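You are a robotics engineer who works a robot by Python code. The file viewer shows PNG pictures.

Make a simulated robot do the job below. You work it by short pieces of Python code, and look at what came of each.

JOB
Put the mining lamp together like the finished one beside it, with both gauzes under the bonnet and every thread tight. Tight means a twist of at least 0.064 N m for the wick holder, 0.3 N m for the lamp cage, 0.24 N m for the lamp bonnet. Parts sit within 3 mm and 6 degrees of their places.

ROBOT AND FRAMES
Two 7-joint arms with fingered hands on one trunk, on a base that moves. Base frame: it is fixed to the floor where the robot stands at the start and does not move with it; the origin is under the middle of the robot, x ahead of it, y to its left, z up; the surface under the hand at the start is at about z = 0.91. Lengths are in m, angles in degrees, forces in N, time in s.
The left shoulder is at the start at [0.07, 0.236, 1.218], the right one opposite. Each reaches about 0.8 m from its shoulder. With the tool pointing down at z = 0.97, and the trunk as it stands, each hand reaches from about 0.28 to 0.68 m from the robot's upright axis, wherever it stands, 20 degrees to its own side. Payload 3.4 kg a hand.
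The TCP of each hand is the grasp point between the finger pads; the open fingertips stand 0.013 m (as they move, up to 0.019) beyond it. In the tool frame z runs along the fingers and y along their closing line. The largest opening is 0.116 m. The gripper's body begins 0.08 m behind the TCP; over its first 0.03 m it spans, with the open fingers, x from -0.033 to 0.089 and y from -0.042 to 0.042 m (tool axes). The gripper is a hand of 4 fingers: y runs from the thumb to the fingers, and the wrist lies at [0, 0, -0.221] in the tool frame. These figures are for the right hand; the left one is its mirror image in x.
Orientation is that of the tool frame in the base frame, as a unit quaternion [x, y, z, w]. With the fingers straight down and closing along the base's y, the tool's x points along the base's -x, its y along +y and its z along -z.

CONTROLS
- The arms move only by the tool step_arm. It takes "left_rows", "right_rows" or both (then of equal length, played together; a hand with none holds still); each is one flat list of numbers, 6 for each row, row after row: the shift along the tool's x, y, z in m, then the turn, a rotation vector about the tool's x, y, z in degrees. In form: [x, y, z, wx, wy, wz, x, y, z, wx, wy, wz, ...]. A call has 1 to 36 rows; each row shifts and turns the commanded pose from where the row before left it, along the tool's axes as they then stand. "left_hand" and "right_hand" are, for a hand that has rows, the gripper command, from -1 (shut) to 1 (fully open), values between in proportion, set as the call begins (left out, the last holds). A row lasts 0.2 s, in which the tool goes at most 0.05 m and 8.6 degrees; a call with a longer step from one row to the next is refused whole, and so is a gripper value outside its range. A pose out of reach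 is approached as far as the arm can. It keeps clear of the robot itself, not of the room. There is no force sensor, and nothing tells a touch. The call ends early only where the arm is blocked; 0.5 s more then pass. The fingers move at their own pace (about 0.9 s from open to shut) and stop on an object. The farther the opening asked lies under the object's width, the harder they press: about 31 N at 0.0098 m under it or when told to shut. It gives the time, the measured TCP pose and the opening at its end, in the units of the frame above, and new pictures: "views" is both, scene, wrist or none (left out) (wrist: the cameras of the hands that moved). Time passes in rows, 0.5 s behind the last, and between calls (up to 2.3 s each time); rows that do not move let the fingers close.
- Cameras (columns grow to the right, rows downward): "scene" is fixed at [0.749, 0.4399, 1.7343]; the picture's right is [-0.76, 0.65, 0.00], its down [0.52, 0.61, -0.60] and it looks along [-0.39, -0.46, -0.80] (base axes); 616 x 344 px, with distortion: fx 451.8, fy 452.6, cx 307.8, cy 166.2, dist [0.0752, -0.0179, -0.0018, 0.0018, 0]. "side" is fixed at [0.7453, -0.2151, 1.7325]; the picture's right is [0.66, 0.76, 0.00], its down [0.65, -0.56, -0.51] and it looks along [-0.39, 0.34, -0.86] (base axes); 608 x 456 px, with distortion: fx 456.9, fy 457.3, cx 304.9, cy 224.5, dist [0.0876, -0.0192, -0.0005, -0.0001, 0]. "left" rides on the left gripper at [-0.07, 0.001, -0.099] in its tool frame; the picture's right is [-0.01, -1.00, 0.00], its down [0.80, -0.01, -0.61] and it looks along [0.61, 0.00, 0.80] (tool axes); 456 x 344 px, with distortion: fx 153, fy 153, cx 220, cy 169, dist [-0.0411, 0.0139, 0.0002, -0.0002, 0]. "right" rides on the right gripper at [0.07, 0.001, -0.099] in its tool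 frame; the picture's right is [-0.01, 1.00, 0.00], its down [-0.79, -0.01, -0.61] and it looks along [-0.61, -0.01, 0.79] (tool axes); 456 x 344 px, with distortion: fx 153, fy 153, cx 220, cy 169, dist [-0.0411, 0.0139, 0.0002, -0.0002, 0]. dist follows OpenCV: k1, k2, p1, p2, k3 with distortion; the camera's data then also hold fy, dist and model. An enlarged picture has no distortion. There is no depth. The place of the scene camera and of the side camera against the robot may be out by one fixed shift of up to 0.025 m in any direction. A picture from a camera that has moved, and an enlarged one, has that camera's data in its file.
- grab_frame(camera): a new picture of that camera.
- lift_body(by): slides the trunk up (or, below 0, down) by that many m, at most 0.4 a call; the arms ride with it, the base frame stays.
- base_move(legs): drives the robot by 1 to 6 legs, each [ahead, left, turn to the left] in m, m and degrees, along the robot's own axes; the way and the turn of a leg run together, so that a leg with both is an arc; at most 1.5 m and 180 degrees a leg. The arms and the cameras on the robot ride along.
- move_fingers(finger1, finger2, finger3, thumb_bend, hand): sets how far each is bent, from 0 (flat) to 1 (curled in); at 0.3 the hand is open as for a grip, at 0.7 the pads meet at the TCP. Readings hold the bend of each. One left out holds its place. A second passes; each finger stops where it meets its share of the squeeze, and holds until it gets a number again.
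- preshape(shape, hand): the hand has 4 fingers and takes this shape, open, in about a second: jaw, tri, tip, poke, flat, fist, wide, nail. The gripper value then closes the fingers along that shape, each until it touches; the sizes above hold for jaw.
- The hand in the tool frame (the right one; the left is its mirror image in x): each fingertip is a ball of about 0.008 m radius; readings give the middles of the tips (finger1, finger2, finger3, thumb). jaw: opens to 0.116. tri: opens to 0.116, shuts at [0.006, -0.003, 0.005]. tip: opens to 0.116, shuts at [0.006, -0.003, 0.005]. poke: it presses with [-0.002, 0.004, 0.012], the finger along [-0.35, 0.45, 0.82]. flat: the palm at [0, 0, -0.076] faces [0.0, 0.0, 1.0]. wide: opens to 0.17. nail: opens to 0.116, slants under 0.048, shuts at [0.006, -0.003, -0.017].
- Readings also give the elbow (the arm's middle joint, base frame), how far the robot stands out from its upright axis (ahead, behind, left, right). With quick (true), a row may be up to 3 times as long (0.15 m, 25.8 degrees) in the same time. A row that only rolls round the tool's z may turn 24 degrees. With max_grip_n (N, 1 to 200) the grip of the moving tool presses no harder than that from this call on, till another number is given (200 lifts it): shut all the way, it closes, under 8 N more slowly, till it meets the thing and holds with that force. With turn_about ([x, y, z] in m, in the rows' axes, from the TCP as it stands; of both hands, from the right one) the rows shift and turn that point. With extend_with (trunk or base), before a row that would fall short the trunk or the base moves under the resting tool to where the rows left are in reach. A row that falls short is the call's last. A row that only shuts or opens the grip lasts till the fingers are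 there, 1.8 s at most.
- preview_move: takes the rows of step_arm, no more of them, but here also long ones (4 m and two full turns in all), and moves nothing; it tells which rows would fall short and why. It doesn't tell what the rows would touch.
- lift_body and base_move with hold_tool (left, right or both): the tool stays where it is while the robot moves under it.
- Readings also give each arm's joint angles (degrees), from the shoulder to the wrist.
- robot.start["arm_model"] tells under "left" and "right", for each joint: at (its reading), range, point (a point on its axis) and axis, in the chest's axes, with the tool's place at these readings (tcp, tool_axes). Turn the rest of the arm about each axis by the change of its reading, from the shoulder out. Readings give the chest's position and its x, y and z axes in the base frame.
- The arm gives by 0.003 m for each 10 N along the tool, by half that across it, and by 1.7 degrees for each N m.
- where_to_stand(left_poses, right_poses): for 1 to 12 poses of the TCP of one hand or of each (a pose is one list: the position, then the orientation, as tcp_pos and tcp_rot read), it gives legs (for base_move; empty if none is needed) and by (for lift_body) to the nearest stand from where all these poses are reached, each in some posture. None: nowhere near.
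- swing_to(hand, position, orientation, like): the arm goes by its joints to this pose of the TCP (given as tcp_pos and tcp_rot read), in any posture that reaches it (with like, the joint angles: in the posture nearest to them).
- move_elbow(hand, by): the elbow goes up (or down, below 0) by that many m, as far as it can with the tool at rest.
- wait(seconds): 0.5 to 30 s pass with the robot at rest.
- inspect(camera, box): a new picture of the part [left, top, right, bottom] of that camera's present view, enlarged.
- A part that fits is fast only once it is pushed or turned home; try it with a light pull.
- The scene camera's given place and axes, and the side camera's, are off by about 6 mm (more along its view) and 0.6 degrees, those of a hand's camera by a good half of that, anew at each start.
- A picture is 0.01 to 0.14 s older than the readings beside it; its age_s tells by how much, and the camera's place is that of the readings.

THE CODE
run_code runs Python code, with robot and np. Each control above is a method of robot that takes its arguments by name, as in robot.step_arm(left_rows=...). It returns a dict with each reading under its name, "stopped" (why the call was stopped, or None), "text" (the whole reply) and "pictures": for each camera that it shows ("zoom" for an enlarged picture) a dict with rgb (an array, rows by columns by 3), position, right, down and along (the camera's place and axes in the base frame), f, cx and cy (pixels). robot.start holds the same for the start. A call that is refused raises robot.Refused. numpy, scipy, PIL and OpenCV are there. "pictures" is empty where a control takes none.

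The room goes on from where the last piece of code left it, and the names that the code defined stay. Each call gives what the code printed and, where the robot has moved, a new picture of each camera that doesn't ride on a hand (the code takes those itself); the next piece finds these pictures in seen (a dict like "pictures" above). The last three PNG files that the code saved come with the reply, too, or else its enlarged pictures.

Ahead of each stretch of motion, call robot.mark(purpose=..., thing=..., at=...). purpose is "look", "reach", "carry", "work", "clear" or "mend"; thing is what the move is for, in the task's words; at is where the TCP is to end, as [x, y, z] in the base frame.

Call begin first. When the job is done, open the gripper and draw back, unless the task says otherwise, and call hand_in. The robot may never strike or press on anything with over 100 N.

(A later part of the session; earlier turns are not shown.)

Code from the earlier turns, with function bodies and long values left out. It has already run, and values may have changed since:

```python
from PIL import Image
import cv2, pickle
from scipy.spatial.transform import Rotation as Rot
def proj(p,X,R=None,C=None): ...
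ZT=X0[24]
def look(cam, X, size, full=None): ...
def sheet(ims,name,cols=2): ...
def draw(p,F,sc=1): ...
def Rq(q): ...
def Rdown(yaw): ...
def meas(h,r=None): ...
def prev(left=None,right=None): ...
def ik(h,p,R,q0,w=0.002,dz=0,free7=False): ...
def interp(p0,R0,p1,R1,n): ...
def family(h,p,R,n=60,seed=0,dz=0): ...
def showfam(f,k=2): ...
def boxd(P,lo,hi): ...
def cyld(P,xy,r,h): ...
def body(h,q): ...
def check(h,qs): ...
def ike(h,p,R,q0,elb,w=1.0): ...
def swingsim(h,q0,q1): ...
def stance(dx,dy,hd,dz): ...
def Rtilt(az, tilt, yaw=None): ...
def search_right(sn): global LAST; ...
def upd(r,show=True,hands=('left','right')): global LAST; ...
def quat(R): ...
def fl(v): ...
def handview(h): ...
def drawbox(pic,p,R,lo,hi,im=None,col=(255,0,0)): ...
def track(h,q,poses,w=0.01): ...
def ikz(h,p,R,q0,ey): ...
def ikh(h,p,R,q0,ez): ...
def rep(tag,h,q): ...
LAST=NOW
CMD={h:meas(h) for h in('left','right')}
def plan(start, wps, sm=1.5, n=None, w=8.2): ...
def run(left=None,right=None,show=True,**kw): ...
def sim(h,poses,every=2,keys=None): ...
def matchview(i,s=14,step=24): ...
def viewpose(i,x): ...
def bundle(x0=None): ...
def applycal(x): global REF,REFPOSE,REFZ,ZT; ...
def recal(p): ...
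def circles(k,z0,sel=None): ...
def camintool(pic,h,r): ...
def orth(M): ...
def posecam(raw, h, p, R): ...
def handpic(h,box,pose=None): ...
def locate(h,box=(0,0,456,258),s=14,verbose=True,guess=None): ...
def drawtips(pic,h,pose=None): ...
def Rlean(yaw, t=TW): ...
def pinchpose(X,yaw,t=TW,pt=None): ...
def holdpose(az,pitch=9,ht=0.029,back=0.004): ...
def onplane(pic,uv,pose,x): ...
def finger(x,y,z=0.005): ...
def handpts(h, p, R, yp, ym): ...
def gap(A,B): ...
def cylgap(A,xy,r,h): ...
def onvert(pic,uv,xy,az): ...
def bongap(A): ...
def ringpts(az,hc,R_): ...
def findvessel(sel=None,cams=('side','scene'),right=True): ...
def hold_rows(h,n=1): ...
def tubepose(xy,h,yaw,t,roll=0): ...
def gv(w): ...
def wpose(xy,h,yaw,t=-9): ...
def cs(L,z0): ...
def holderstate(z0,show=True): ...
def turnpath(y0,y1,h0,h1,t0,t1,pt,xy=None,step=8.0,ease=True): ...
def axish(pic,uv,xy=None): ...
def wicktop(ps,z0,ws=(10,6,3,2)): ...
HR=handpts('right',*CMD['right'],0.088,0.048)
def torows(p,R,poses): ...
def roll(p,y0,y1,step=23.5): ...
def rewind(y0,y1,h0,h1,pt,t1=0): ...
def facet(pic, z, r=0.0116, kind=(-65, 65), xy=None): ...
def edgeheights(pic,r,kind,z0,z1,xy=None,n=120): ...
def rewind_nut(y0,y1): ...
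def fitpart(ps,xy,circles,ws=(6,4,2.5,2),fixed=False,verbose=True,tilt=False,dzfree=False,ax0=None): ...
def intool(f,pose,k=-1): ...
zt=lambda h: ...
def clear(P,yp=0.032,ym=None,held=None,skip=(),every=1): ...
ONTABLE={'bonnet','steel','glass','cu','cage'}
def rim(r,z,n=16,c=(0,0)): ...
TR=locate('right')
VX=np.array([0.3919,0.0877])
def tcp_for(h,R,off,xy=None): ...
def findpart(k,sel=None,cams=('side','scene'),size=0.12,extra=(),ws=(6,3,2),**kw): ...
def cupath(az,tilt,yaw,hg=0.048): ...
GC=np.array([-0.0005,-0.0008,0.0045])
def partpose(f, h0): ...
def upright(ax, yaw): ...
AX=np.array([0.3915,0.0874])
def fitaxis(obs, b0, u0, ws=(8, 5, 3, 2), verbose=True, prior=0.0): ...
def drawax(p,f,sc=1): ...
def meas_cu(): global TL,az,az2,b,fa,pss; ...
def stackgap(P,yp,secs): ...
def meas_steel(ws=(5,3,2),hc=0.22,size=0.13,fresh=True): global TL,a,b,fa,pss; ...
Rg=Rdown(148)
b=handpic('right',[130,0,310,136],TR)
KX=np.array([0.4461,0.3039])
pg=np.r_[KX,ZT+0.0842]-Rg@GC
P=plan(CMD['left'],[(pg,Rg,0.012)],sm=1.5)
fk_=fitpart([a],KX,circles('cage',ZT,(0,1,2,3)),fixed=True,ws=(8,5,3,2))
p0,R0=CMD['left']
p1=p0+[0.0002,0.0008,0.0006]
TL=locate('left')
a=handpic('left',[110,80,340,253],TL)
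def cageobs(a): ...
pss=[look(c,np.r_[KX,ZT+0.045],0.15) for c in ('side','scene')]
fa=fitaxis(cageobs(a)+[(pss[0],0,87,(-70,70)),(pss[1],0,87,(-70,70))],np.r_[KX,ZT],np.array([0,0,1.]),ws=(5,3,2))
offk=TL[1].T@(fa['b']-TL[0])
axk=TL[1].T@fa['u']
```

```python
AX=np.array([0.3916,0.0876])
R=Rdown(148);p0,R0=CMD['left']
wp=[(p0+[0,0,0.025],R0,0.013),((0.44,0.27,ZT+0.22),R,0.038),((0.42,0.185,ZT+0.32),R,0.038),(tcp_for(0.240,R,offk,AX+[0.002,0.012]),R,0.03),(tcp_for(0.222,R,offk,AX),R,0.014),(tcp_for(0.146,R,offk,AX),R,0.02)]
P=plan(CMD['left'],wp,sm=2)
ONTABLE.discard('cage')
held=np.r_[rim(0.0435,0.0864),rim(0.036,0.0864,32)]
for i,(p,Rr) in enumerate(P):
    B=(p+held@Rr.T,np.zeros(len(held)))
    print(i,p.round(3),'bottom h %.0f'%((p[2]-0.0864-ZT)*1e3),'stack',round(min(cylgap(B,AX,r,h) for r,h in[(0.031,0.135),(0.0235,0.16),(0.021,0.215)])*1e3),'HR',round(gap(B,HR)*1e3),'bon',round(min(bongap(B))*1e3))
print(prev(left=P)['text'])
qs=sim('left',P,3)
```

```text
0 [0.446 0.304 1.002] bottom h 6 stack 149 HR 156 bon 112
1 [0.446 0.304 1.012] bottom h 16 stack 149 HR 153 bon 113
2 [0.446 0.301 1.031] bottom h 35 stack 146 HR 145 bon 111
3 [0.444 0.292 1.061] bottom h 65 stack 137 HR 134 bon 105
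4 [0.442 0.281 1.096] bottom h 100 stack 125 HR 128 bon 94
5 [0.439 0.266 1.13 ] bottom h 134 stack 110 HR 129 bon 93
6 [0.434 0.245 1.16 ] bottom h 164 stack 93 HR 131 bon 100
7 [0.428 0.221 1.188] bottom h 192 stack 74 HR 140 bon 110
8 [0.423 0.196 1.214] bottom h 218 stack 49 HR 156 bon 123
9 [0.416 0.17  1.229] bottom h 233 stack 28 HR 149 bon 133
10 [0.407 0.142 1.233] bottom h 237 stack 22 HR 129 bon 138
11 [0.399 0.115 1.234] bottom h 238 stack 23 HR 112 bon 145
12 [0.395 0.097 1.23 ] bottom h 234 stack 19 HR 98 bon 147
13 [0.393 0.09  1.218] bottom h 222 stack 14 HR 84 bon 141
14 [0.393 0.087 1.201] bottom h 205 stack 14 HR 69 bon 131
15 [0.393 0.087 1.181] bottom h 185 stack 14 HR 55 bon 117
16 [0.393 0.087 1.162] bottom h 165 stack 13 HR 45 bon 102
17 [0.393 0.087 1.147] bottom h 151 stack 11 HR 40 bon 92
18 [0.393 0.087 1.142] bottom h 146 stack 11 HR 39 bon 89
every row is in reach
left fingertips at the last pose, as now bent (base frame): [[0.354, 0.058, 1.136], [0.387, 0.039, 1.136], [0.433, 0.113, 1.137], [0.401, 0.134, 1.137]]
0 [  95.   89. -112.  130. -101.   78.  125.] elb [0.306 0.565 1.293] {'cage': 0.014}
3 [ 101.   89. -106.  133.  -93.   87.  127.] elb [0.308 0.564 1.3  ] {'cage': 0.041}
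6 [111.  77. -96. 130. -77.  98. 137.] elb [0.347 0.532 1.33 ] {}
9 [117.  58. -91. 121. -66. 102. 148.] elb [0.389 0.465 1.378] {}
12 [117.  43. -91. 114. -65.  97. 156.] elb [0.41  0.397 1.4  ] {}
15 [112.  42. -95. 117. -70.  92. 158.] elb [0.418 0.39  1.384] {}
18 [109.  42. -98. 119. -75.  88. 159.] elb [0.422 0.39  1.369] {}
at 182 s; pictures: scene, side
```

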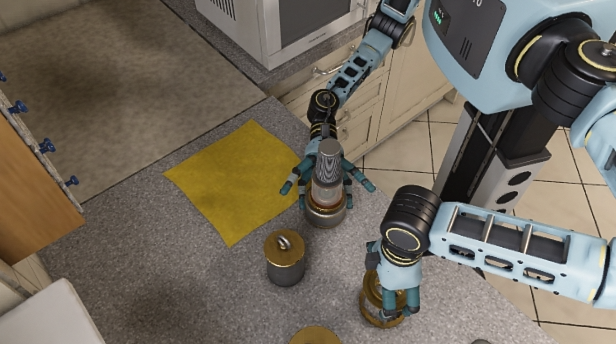

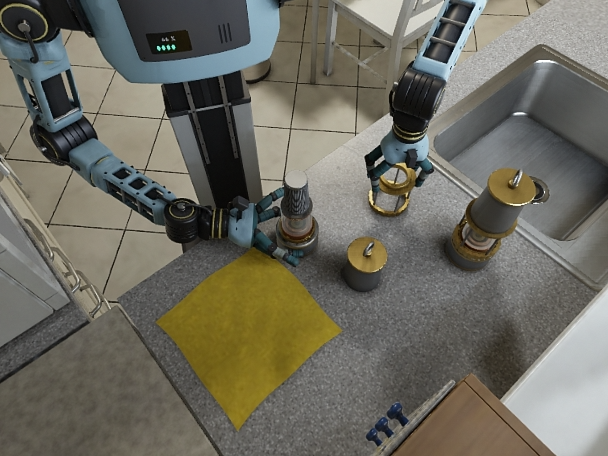

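```python
P=plan(CMD['left'],wp[:4]+[(tcp_for(0.226,R,offk,AX),R,0.012)],sm=2)
robot.mark(purpose='carry',thing='lamp cage',at=[float(v) for v in tcp_for(0.061,R,offk,AX)])
r=run(left=P)
def meas_cage(ws=(5,3,2),fresh=True,right=False,size=0.15):
    global TL,a,pss,fa,b
    if fresh: TL=locate('left')
    a=handpic('left',[110,80,340,253],TL)
    b0=TL[0]+TL[1]@offk;u0=TL[1]@axk;print('pred',b0[:2],round((b0[2]-ZT)*1e3,1),np.degrees(u0[:2]))
    pss=[look(c,b0+[0,0,0.045],size) for c in ('side','scene')]
    fa=fitaxis(cageobs(a)+[(pss[0],0,87,(-70,70)),(pss[1],0,87,(-70,70))],b0,u0,ws=ws)
    print('in tool',TL[1].T@(fa['b']-TL[0]),np.degrees(TL[1].T@fa['u'])[:2])
    b=handpic('right',[90,0,360,204],TR)
    sheet([drawax(a,fa),draw(b,dict(ax=fa['ax'],cs=[(fa['b'],0.0435,'near'),(fa['b']+fa['u']*0.015,0.0435,'near')])),drawax(pss[0],fa),drawax(pss[1],fa)],'a.png')
meas_cage(ws=(8,5,3,2))
```

```text
t 186.4 stopped: None
left [0.3955 0.0865 1.2199] yaw 148.2 z-axis [-0.003  0.003 -1.   ] w 0.0709 q [119.3, 40.4, -94.6, 113.7, -63.8, 94.5, 156.3] elb [0.4073, 0.3885, 1.4074]
  left meas-cmd mm [ 2.8 -0.7 -2.3] deg [ 0.05 -0.25 -0.2 ]
locate left n 770 [0.3942 0.0863 1.22  ] true-meas mm [-1.3 -0.2  0.1] true-cmd mm [ 1.5 -0.8 -2.1] deg [ 0.25 -0.04  0.07]
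pred [0.3932 0.0872] 223.9 [ 0.0232 -0.0938]
bottom [0.3933 0.0878] h 224.6 axis lean deg [-0.03 -0.49] [(80, 0.05), (82, 0.25), (42, 0.23), (37, 0.25), (33, 0.97), (43, 0.82)]
in tool [-0.0013 -0.0004  0.0857] [0.1323 0.2058]
at 186 s; pictures: scene, side, a.png
```

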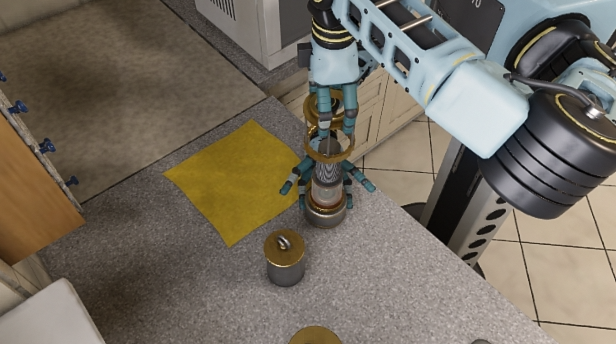

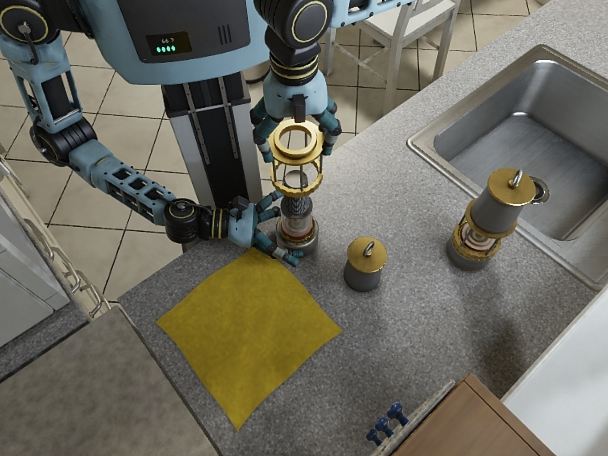

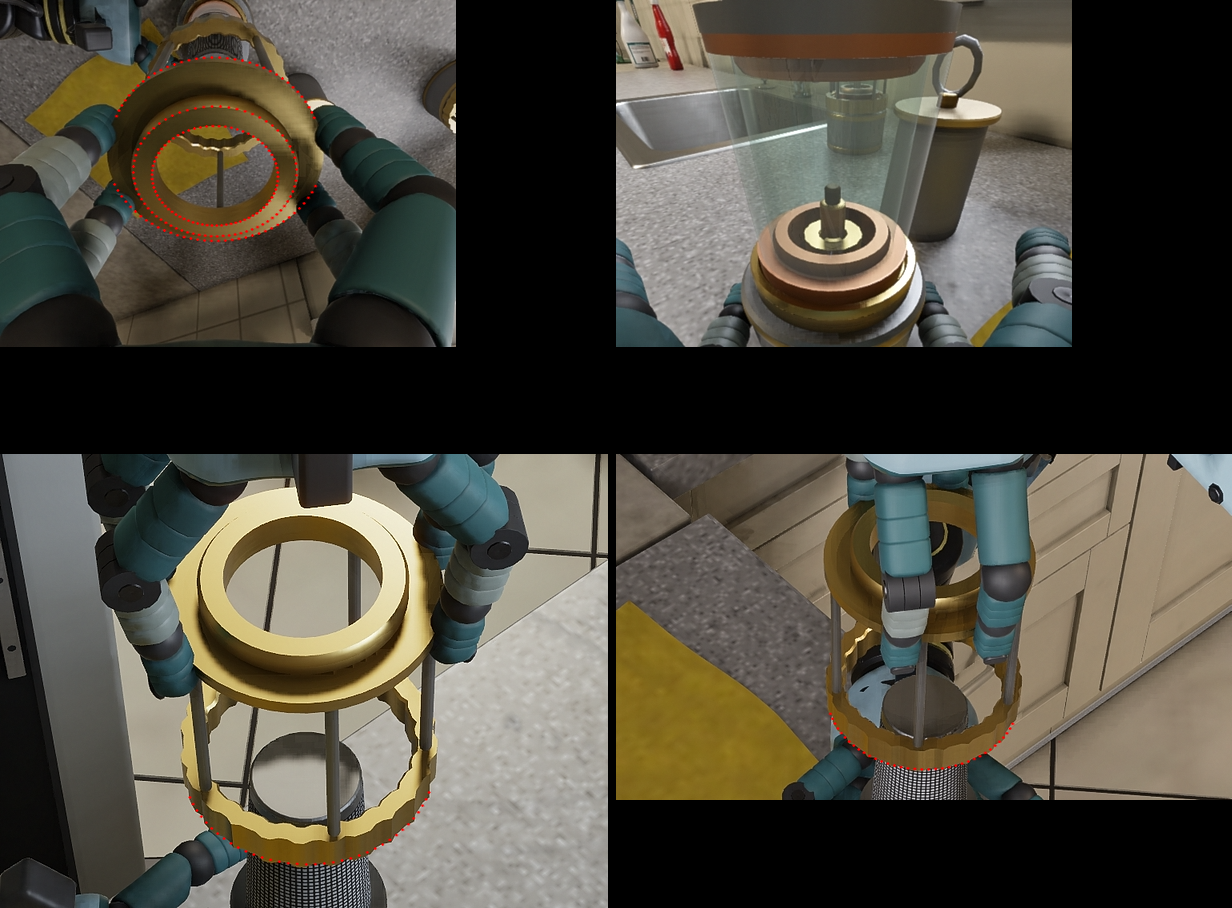

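```python
CMD['left']=TL
offk=np.array([-0.0012,-0.0002,0.0858]);axk=np.array([0.001,0.001,-1.]);axk/=np.linalg.norm(axk)
R=upright(axk,148)
P=plan(CMD['left'],[(tcp_for(0.205,R,offk,AX),R,0.014),(tcp_for(0.150,R,offk,AX),R,0.022),(tcp_for(0.082,R,offk,AX),R,0.016)],sm=1.5)
print(prev(left=P)['text'][:30])
clear(P,0.044,held=rim(0.0435,0.0858),skip=('ves',),every=2)
r=run(left=P)
meas_cage()
```

```text
every row is in reach
left fin
0 [0.394 0.086 1.216] {}
2 [0.392 0.087 1.184] {'HR': 57}
4 [0.392 0.087 1.144] {'HR': 39}
6 [0.392 0.087 1.112] {'HR': 35}
8 [0.392 0.087 1.083] {'HR': 14}
9 [0.392 0.087 1.078] {'HR': 12}
t 189.1 stopped: None
left [0.3929 0.0856 1.0788] yaw 148.1 z-axis [ 0.003 -0.003 -1.   ] w 0.0709 q [106.7, 41.4, -106.3, 122.0, -82.4, 79.1, 161.0] elb [0.4264, 0.3817, 1.3562]
  left meas-cmd mm [ 0.4 -1.3  1.3] deg [ 0.01  0.19 -0.06]
locate left n 720 [0.392  0.0866 1.0789] true-meas mm [-0.9  1.   0.1] true-cmd mm [-0.5 -0.3  1.4] deg [-0.02 -0.37  0.04]
pred [0.3916 0.0873] 83.4 [-0.3667  0.0227]
bottom [0.3916 0.0877] h 83.7 axis lean deg [-0.31 -0.27] [(61, 0.24), (55, 0.28), (22, 0.28), (42, 0.22), (35, 0.91), (44, 0.89)]
in tool [-0.0014 -0.0005  0.0855] [0.2642 0.2782]
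at 189 s; pictures: scene, side, a.png
```

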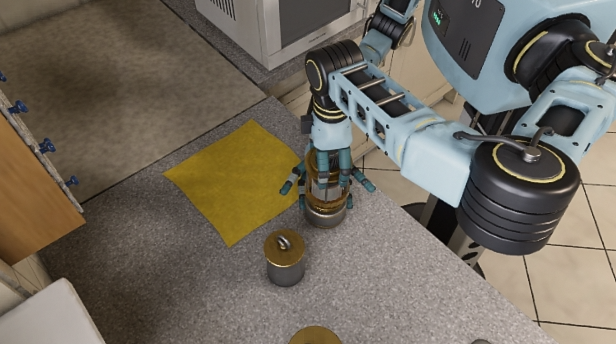

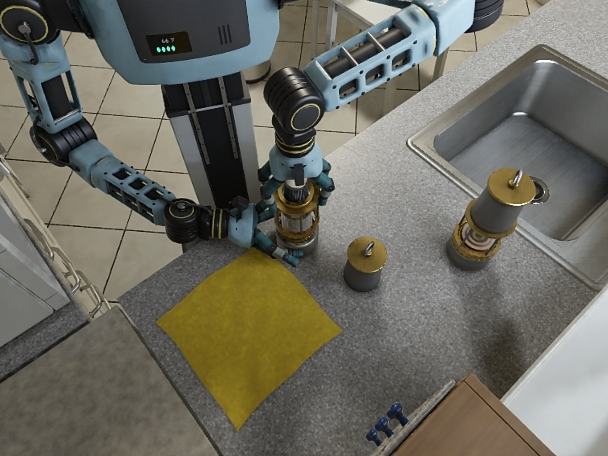

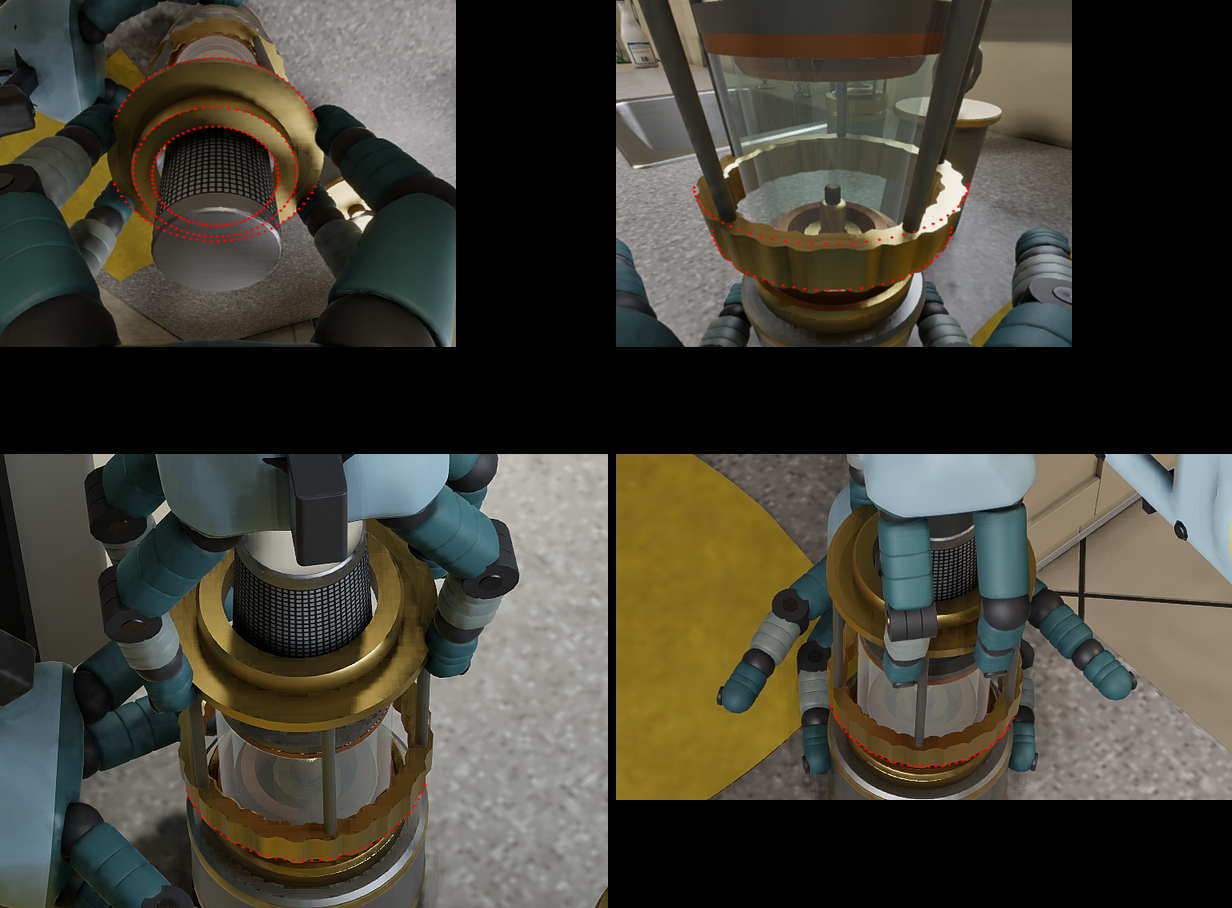

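```python
for hb in (0.075,0.067,0.060,0.0524):
    ringp=np.array([[AX[0]+0.0435*np.cos(t),AX[1]+0.0435*np.sin(t),ZT+hb+dz] for t in np.linspace(0,6.283,72) for dz in (0,0.007,0.015)])
    g=gap((ringp,np.zeros(len(ringp))),HR)
    gh=[gap(handpts('left',np.r_[AX,ZT+hb+0.0857],Rdown(y),yp,yp),HR) for yp in (0.044,0.052) for y in range(-180,180,10)]
    print(hb,'ring-HR',round(g*1e3,1),'hand-HR closed',round(min(gh[:36])*1e3,1),'open',round(min(gh[36:])*1e3,1))
print(LAST["left joints allow a turn about the tool's z of"])
```

```text
0.075 ring-HR 9.1 hand-HR closed 28.1 open 21.1
0.067 ring-HR 9.1 hand-HR closed 25.9 open 18.8
0.06 ring-HR 9.1 hand-HR closed 24.0 open 17.9
0.0524 ring-HR 10.0 hand-HR closed 22.0 open 16.8
[330.0, -10.0]
at 189 s; pictures: none, as the robot has not moved
```

```python
CMD['left']=TL
offk=np.array([-0.0014,-0.0004,0.0856]);axk=np.array([0.003,0.003,-1.]);axk/=np.linalg.norm(axk)
AX=np.array([0.3918,0.0876])
R=upright(axk,148)
P=plan(CMD['left'],[(tcp_for(0.068,R,offk,AX),R,0.007),(tcp_for(0.0585,R,offk,AX),R,0.003)],sm=1.5)
r=run(left=P)
meas_cage()
b=handpic('right',[140,80,310,208],TR)
Image.fromarray(cv2.resize(b['rgb'],None,fx=2,fy=2,interpolation=cv2.INTER_CUBIC)).save('b.png')
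```

```text
t 191.1 stopped: None
left [0.3932 0.0867 1.0524] yaw 148.0 z-axis [-0.002 -0.008 -1.   ] w 0.071 q [104.8, 41.0, -109.4, 121.7, -85.6, 75.6, 161.0] elb [0.4308, 0.3847, 1.347]
  left meas-cmd mm [ 0.5 -0.2 -1.4] deg [-0.27 -0.05  0.05]
locate left n 457 [0.3929 0.0868 1.0526] true-meas mm [-0.3  0.1  0.2] true-cmd mm [ 0.2 -0.1 -1.2] deg [-0.23  0.06  0.  ]
pred [0.3919 0.0872] 57.3 [0.0594 0.2306]
bottom [0.3922 0.0879] h 57.1 axis lean deg [ 0.  -0.2] [(76, 0.26), (68, 0.47), (37, 0.43), (41, 0.2), (28, 0.96), (41, 0.35)]
in tool [-0.0016 -0.0012  0.0857] [0.3498 0.5644]
at 191 s; pictures: scene, side, a.png, b.png
```

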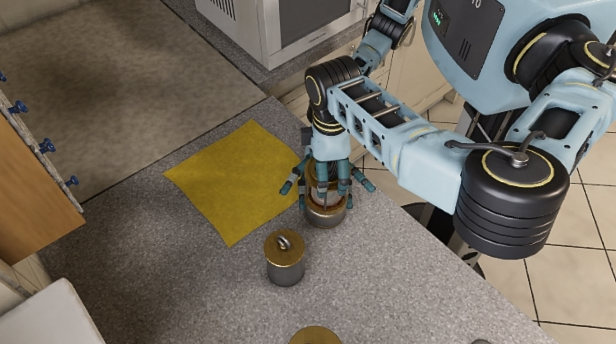

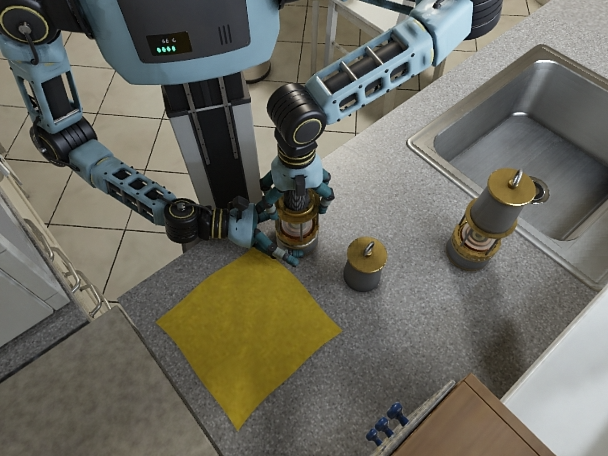

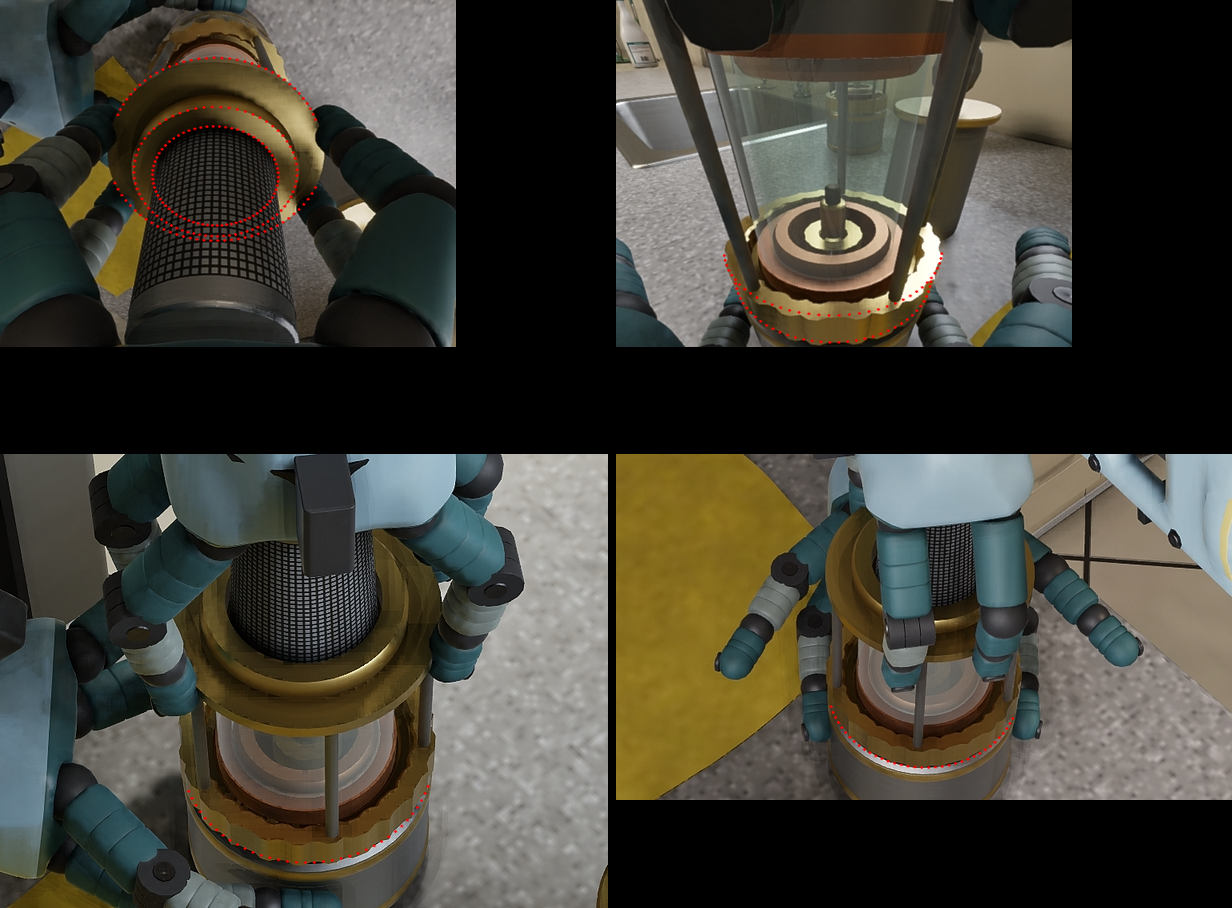

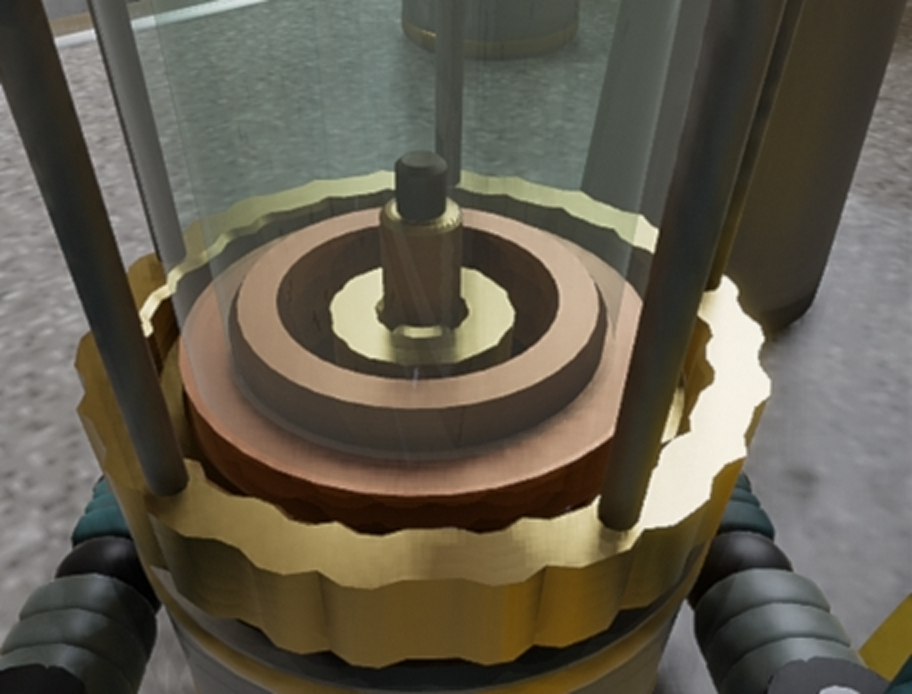

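```python
def cage_h(b=None):
    # height of the knurled ring's top from the right camera: pillar-free edge fit
    b=b or handpic('right',[140,80,310,208],TR)
    return b
b_prev=b;T_prev=TL
p0,R0=CMD['left']
r=run(left=[(p0+[0,0,-0.001],R0),(p0+[0,0,-0.002],R0)])
meas_cage()
b=handpic('right',[140,80,310,208],TR)
def shift(b0,b1,box):
    l,t,r_,bt=box;g0=cv2.cvtColor(b0['rgb'],cv2.COLOR_RGB2GRAY).astype(np.float32);g1=cv2.cvtColor(b1['rgb'],cv2.COLOR_RGB2GRAY).astype(np.float32)
    m=cv2.matchTemplate(g1,g0[t:bt,l:r_],cv2.TM_CCOEFF_NORMED);j,i=np.unravel_index(m.argmax(),m.shape)
    sub=lambda a,b_,c:0.5*(a-c)/(a-2*b_+c)
    return round(i+sub(*m[j,i-1:i+2])-l,2),round(j+sub(*m[j-1:j+2,i])-t,2),round(float(m.max()),2)
print('ring shift px',shift(b_prev,b,(120,255,280,335)),'px per mm',(proj(b,np.r_[AX-0.0435*np.array([0.643,0.766]),ZT+0.070])-proj(b,np.r_[AX-0.0435*np.array([0.643,0.766]),ZT+0.071])))
print('TCP moved',(TL[0]-T_prev[0])*1e3)
sheet([b_prev['rgb'],b['rgb']],'b.png')
```

```text
t 192.2 stopped: None
left [0.3931 0.0868 1.0522] yaw 148.1 z-axis [-0.002 -0.008 -1.   ] w 0.0717 q [104.7, 41.1, -109.4, 121.7, -85.6, 75.6, 161.2] elb [0.4308, 0.3847, 1.347]
  left meas-cmd mm [ 0.4 -0.1  0.4] deg [-0.27 -0.05 -0.06]
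locate left n 461 [0.3927 0.0869 1.0523] true-meas mm [-0.4  0.1  0.1] true-cmd mm [0.  0.1 0.5] deg [-0.26  0.03  0.07]
pred [0.3918 0.0873] 57.0 [0.0273 0.256 ]
bottom [0.3925 0.0879] h 57.4 axis lean deg [-0.24 -0.16] [(77, 0.23), (66, 0.45), (37, 0.54), (41, 0.38), (29, 0.85), (37, 0.44)]
in tool [-0.0011 -0.0013  0.0852] [0.1643 0.6697]
ring shift px (np.float64(0.26), np.float64(-0.17), 1.0) px per mm [[0.0678 3.2064]]
TCP moved [-0.1636  0.136  -0.2718]
at 192 s; pictures: scene, side, a.png, b.png
```

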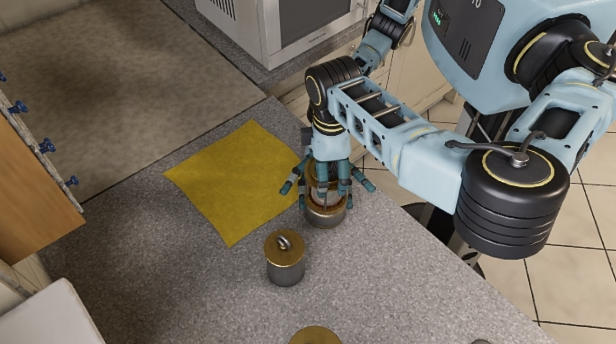

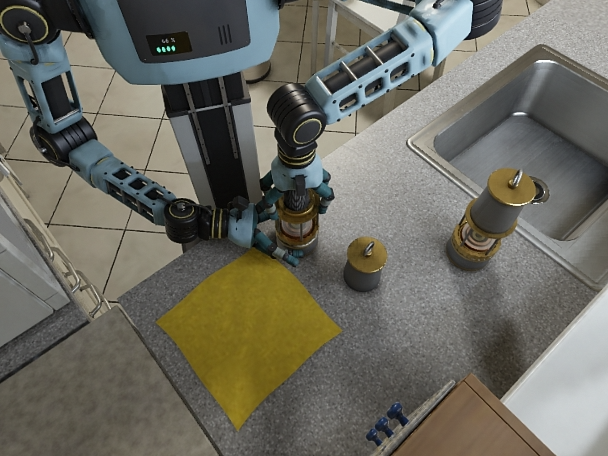

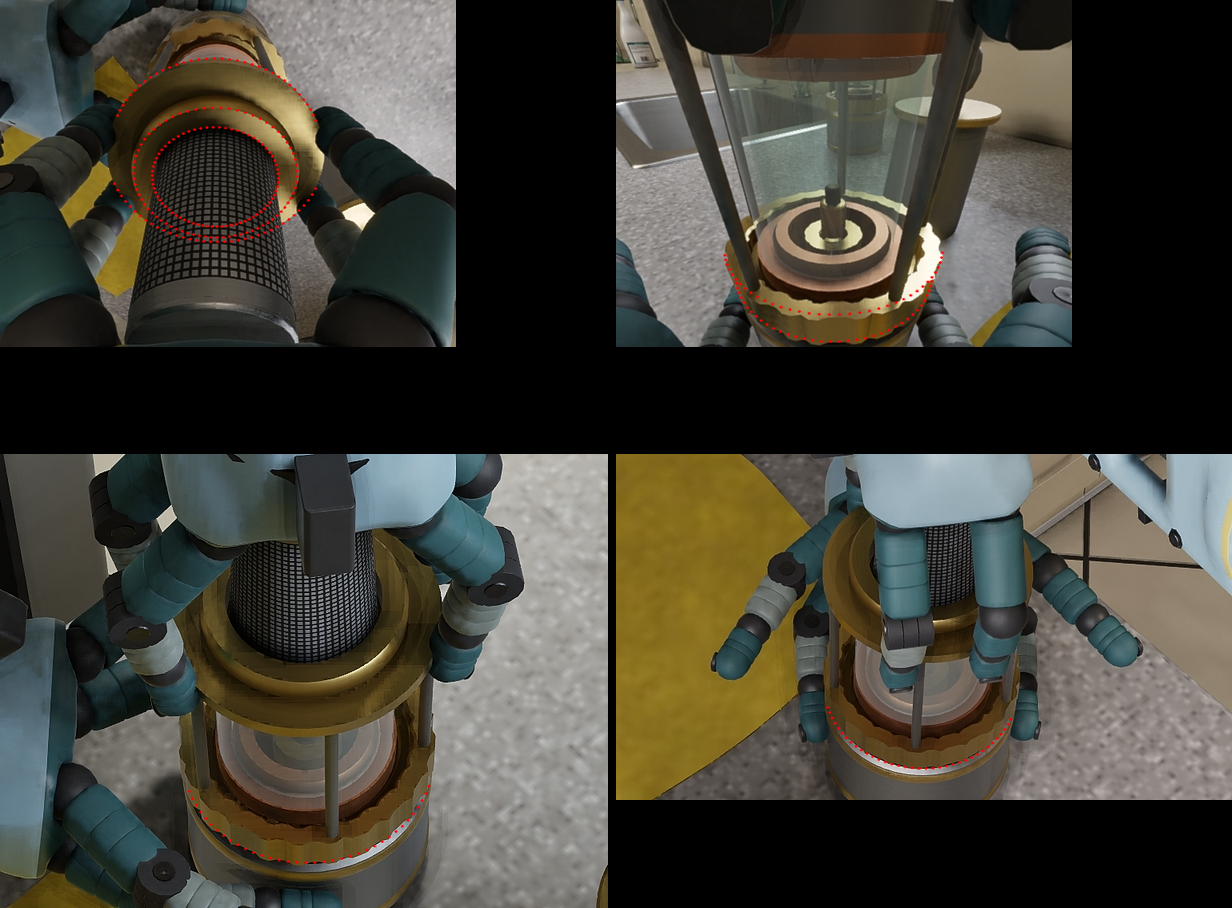

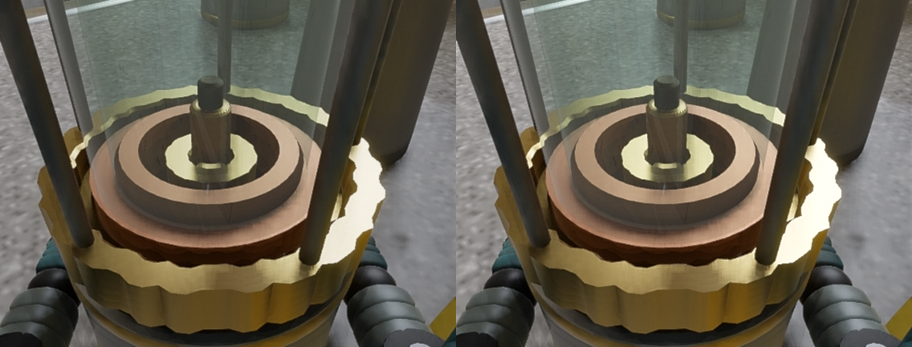

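```python
def helix(start,ang,feed,axis,step=8.3,ease=True):
    # turn clockwise (seen from above) by ang degrees about the upright line through axis, going down by feed
    p0,R0=start;n=int(np.ceil(abs(ang)/step))+(1 if ease else 0);w=np.ones(n)
    if ease: w[0]=w[-1]=0.5
    out=[];c=np.r_[axis,p0[2]]
    for k in np.cumsum(w)/w.sum():
        Q=Rot.from_euler('z',-ang*k,degrees=True).as_matrix()
        out.append((c+Q@(p0-c)-[0,0,feed*k],Q@R0))
    return out
b0=b;T0=TL
cc=(CMD['left'][0]+CMD['left'][1]@np.array([-0.0012,-0.0005,0]))[:2];print(cc)
P=helix(CMD['left'],144,0.0014,cc)
print(prev(left=P)['text'][:30])
robot.mark(purpose='work',thing='lamp cage',at=[float(v) for v in P[-1][0]])
r=run(left=P)
TL=locate('left')
b=handpic('right',[140,80,310,208],TR)
print('ring shift px',shift(b0,b,(120,255,280,335)),'wick shift',shift(b0,b,(160,120,262,190)))
print('TCP moved',(TL[0]-T0[0])*1e3)
a=handpic('left',[110,80,340,253],TL)
sheet([b0['rgb'],b['rgb'],a['rgb'],look('side',np.r_[AX,ZT+0.09],0.15)['rgb']],'a.png')
```

```text
[0.3919 0.0879]
every row is in reach
left fin
t 196.6 stopped: None
left [0.3905 0.0863 1.0518] yaw 3.8 z-axis [-0.008  0.002 -1.   ] w 0.071 q [101.2, 41.4, -106.3, 121.5, -86.9, 78.1, 17.0] elb [0.4326, 0.3823, 1.3339]
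  left meas-cmd mm [-0.2 -2.   1.4] deg [0.04 0.28 0.22]
locate left n 367 [0.3912 0.0879 1.0514] true-meas mm [ 0.7  1.6 -0.4] true-cmd mm [ 0.5 -0.5  1. ] deg [-0.12  0.34 -0.29]
ring shift px (np.float64(4.51), np.float64(-0.36), 0.8) wick shift (np.float64(-0.83), np.float64(-0.18), 1.0)
TCP moved [-1.5052  0.9407 -0.9152]
at 197 s; pictures: scene, side, a.png
```

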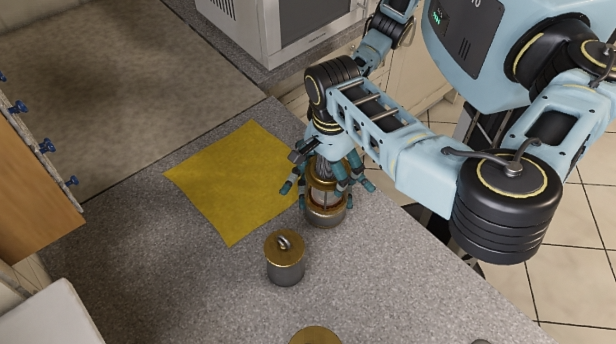

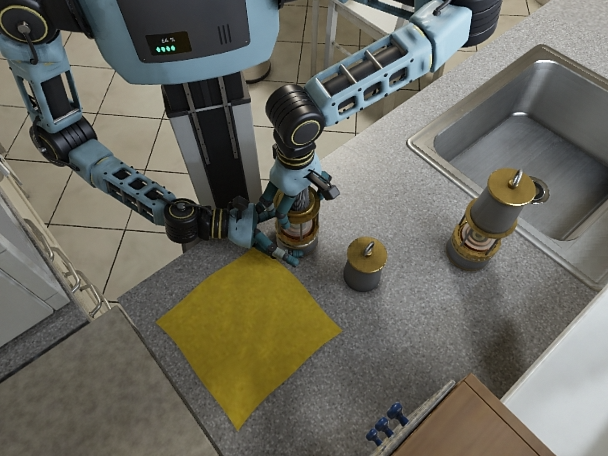

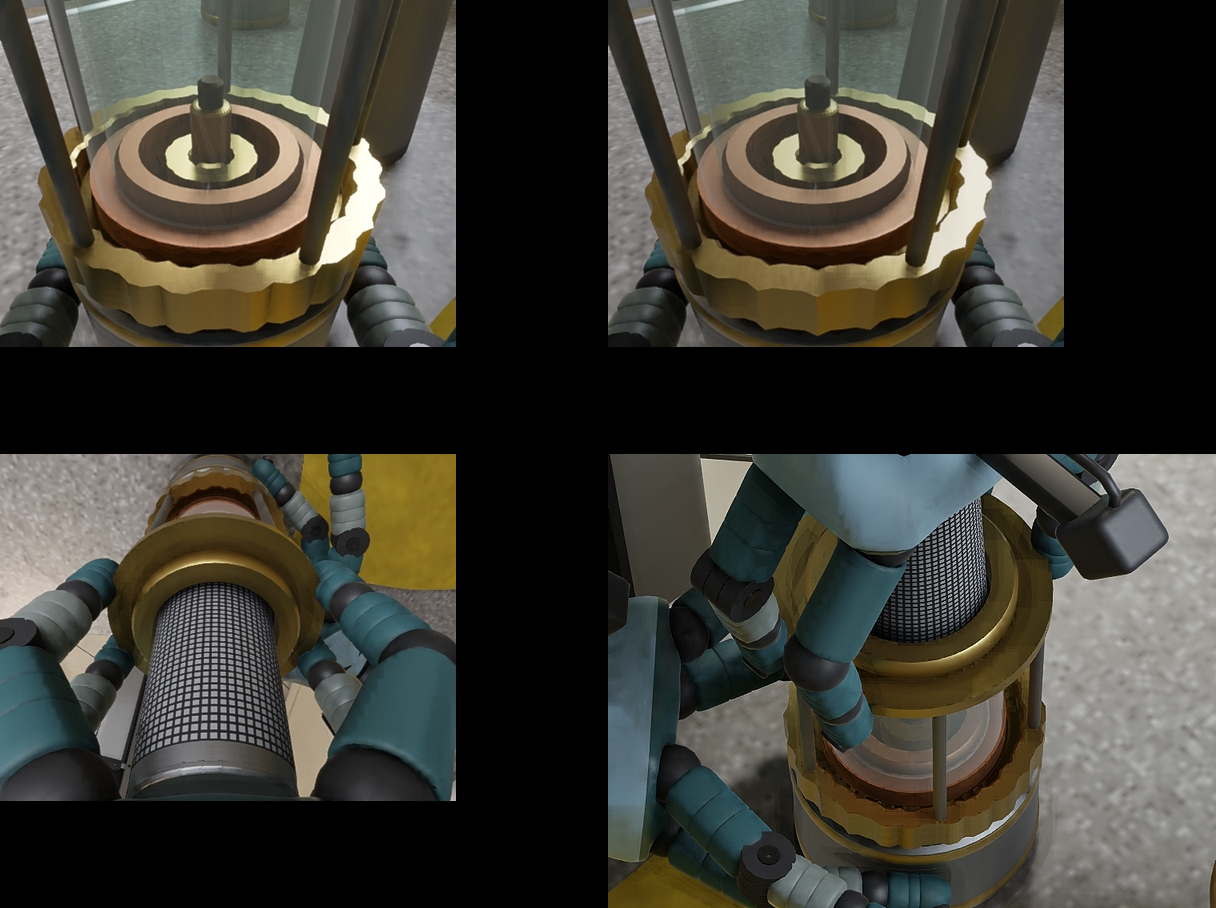

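```python
print('feet',shift(b0,b,(62,215,100,252)),shift(b0,b,(295,228,332,270)))
def spin(ang,about=(0,0),step=22,lead=0,tail=0,**kw):
    # roll about the tool's z through the point 'about' (tool x,y); ang>0 is clockwise from above
    n=int(np.ceil(abs(ang)/step))+1;w=np.ones(n);w[0]=w[-1]=0.5;w=w/w.sum()*ang
    rows=[0.0]*6*lead
    for t in w: rows+=[0,0,0,0,0,round(float(t),5)]
    rows+=[0.0]*6*tail
    e=np.array([about[0],about[1],0.])
    if np.any(e): kw['turn_about']=[float(v) for v in e]
    r=robot.step_arm(left_rows=rows,**kw)
    p,R=CMD['left'];R1=R@Rot.from_euler('z',ang,degrees=True).as_matrix()
    CMD['left']=(p+R@e-R1@e,R1);upd(r,True,('left',))
    if r['stopped']: print(r['text']);CMD['left']=meas('left')
    p,R=meas('left');print('  meas-cmd mm',((p-CMD['left'][0])*1e3).round(1),'deg',np.degrees(Rot.from_matrix(CMD['left'][1].T@R).as_rotvec()).round(2))
    return r
print(LAST["left joints allow a turn about the tool's z of"])
r=spin(180,(-0.0011,-0.0005),step=20)
TL=locate('left')
b1=b;b=handpic('right',[140,80,310,208],TR)
print('wick shift',shift(b0,b,(160,120,262,190)))
print('TCP moved',(TL[0]-T0[0])*1e3,LAST["left joints allow a turn about the tool's z of"])
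a=handpic('left',[110,80,340,253],TL)
sheet([b0['rgb'],b['rgb'],a['rgb'],look('side',np.r_[AX,ZT+0.09],0.15)['rgb']],'a.png')
```

```text
feet (np.float64(-0.64), np.float64(2.55), 0.9) (np.float64(-2.75), np.float64(5.37), 0.93)
[190.0, -150.0]
t 199.3 stopped: None
left [0.3928 0.0877 1.0507] yaw -175.9 z-axis [-0.004 -0.    -1.   ] w 0.071 q [99.1, 41.9, -104.4, 121.5, -88.5, 79.3, -162.5] elb [0.4317, 0.3832, 1.3277]
  meas-cmd mm [-0.2  0.2  0.3] deg [-0.16 -0.06 -0.13]
locate left n 376 [0.3927 0.0872 1.0506] true-meas mm [-0.1 -0.5 -0.1] true-cmd mm [-0.3 -0.3  0.2] deg [-0.13 -0.06  0.13]
wick shift (np.float64(-0.67), np.float64(-0.07), 0.52)
TCP moved [-0.0402  0.2924 -1.7441] [0.0, -350.0]
at 199 s; pictures: scene, side, a.png
```

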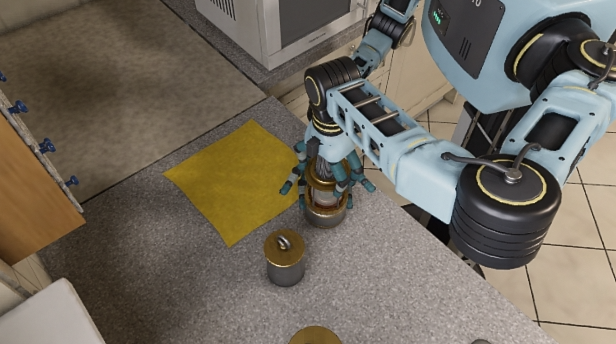

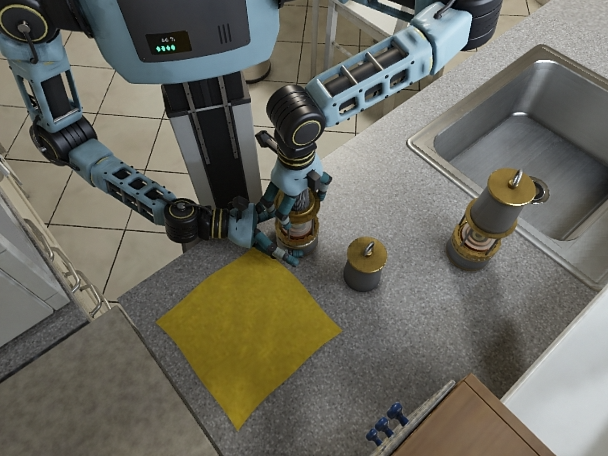

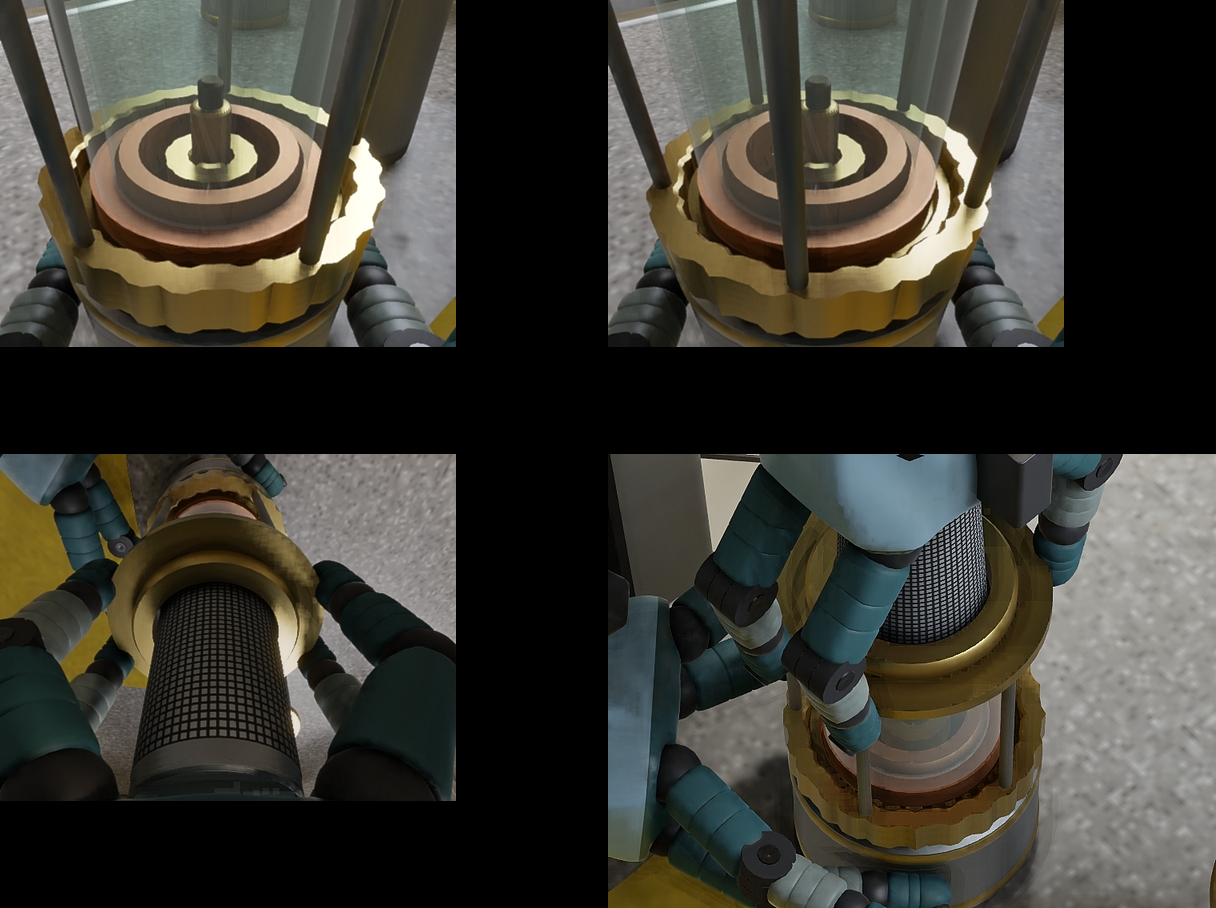

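```python
def spin(ang,about=(0,0),step=22,lead=0,tail=0,pre=None,post=None,**kw):
    # roll about the tool's z through the point 'about' (tool x,y); ang>0 is clockwise from above; pre/post: shifts in base axes
    n=int(np.ceil(abs(ang)/step))+1;w=np.ones(n);w[0]=w[-1]=0.5;w=w/w.sum()*ang
    p,R=CMD['left'];e=np.array([about[0],about[1],0.])
    rows=[0.0]*6*lead
    if pre is not None: rows+=[round(float(v),6) for v in R.T@np.array(pre)]+[0,0,0];p=p+np.array(pre)
    for t in w: rows+=[0,0,0,0,0,round(float(t),5)]
    R1=R@Rot.from_euler('z',ang,degrees=True).as_matrix();p=p+R@e-R1@e
    if post is not None: rows+=[round(float(v),6) for v in R1.T@np.array(post)]+[0,0,0];p=p+np.array(post)
    rows+=[0.0]*6*tail
    if np.any(e): kw['turn_about']=[float(v) for v in e]
    r=robot.step_arm(left_rows=rows,**kw)
    CMD['left']=(p,R1);upd(r,True,('left',))
    if r['stopped']: print(r['text']);CMD['left']=meas('left')
    p,R=meas('left');print('  meas-cmd mm',((p-CMD['left'][0])*1e3).round(1),'deg',np.degrees(Rot.from_matrix(CMD['left'][1].T@R).as_rotvec()).round(2))
    return r
E=np.array([-0.0005,-0.0005,0]);AX=np.array([0.3919,0.0876])
p,R=CMD['left'];print('cmd tilt',np.degrees(R[:,2][:2]))
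pre=np.r_[AX-(p+R@E)[:2],ZT+0.1460-p[2]];print(pre)
r=spin(-324,E[:2],step=23.5,pre=pre,left_hand=gv(0.086))
TL=locate('left')
b2=b;b=handpic('right',[140,80,310,208],TR)
print('cage moved px',shift(b2,b,(120,255,280,335)))
a=handpic('left',[110,80,340,253],TL)
fp=fitpart([a],AX,cs([(95.4,63.3,(-100,100)),(95.4,49.1,(-70,70)),(87.9,87.5,(-100,100))],ZT+0.0554),fixed=True,dzfree=True,ws=(5,3,2))
print('tips h',[round((TL[0]+TL[1]@np.array(t))[2]*1e3-ZT*1e3,1) for t in LAST['left_fingertips']],'centre off',((TL[0]+TL[1]@E)[:2]-AX)*1e3)
sheet([draw(a,fp),b['rgb'],drawtips(a,'left',TL),look('side',np.r_[AX,ZT+0.12],0.15)['rgb']],'a.png')
```

```text
cmd tilt [-0.1835  0.1595]
[-0.0005 -0.0004  0.0053]
t 203.1 stopped: None
left [0.3922 0.0859 1.0548] yaw 148.0 z-axis [-0.007 -0.004 -1.   ] w 0.0853 q [107.2, 40.2, -111.1, 121.4, -83.4, 74.8, 160.6] elb [0.4276, 0.3826, 1.3527]
  meas-cmd mm [ 0.1 -1.  -0.9] deg [-0.46  0.    0.05]
locate left n 465 [0.3918 0.0867 1.0547] true-meas mm [-0.4  0.8 -0.1] true-cmd mm [-0.3 -0.2 -1. ] deg [-0.18  0.13 -0.27]
cage moved px (np.float64(3.97), np.float64(-0.26), 0.91)
xy [0.3921 0.0875] tilt [0. 0.] dz 0.0004 med px 0.23 n 118 inl 0.87
tips h [np.float64(140.9), np.float64(139.7), np.float64(140.8), np.float64(140.9)] centre off [-0.2792 -0.2402]
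at 203 s; pictures: scene, side, a.png
```

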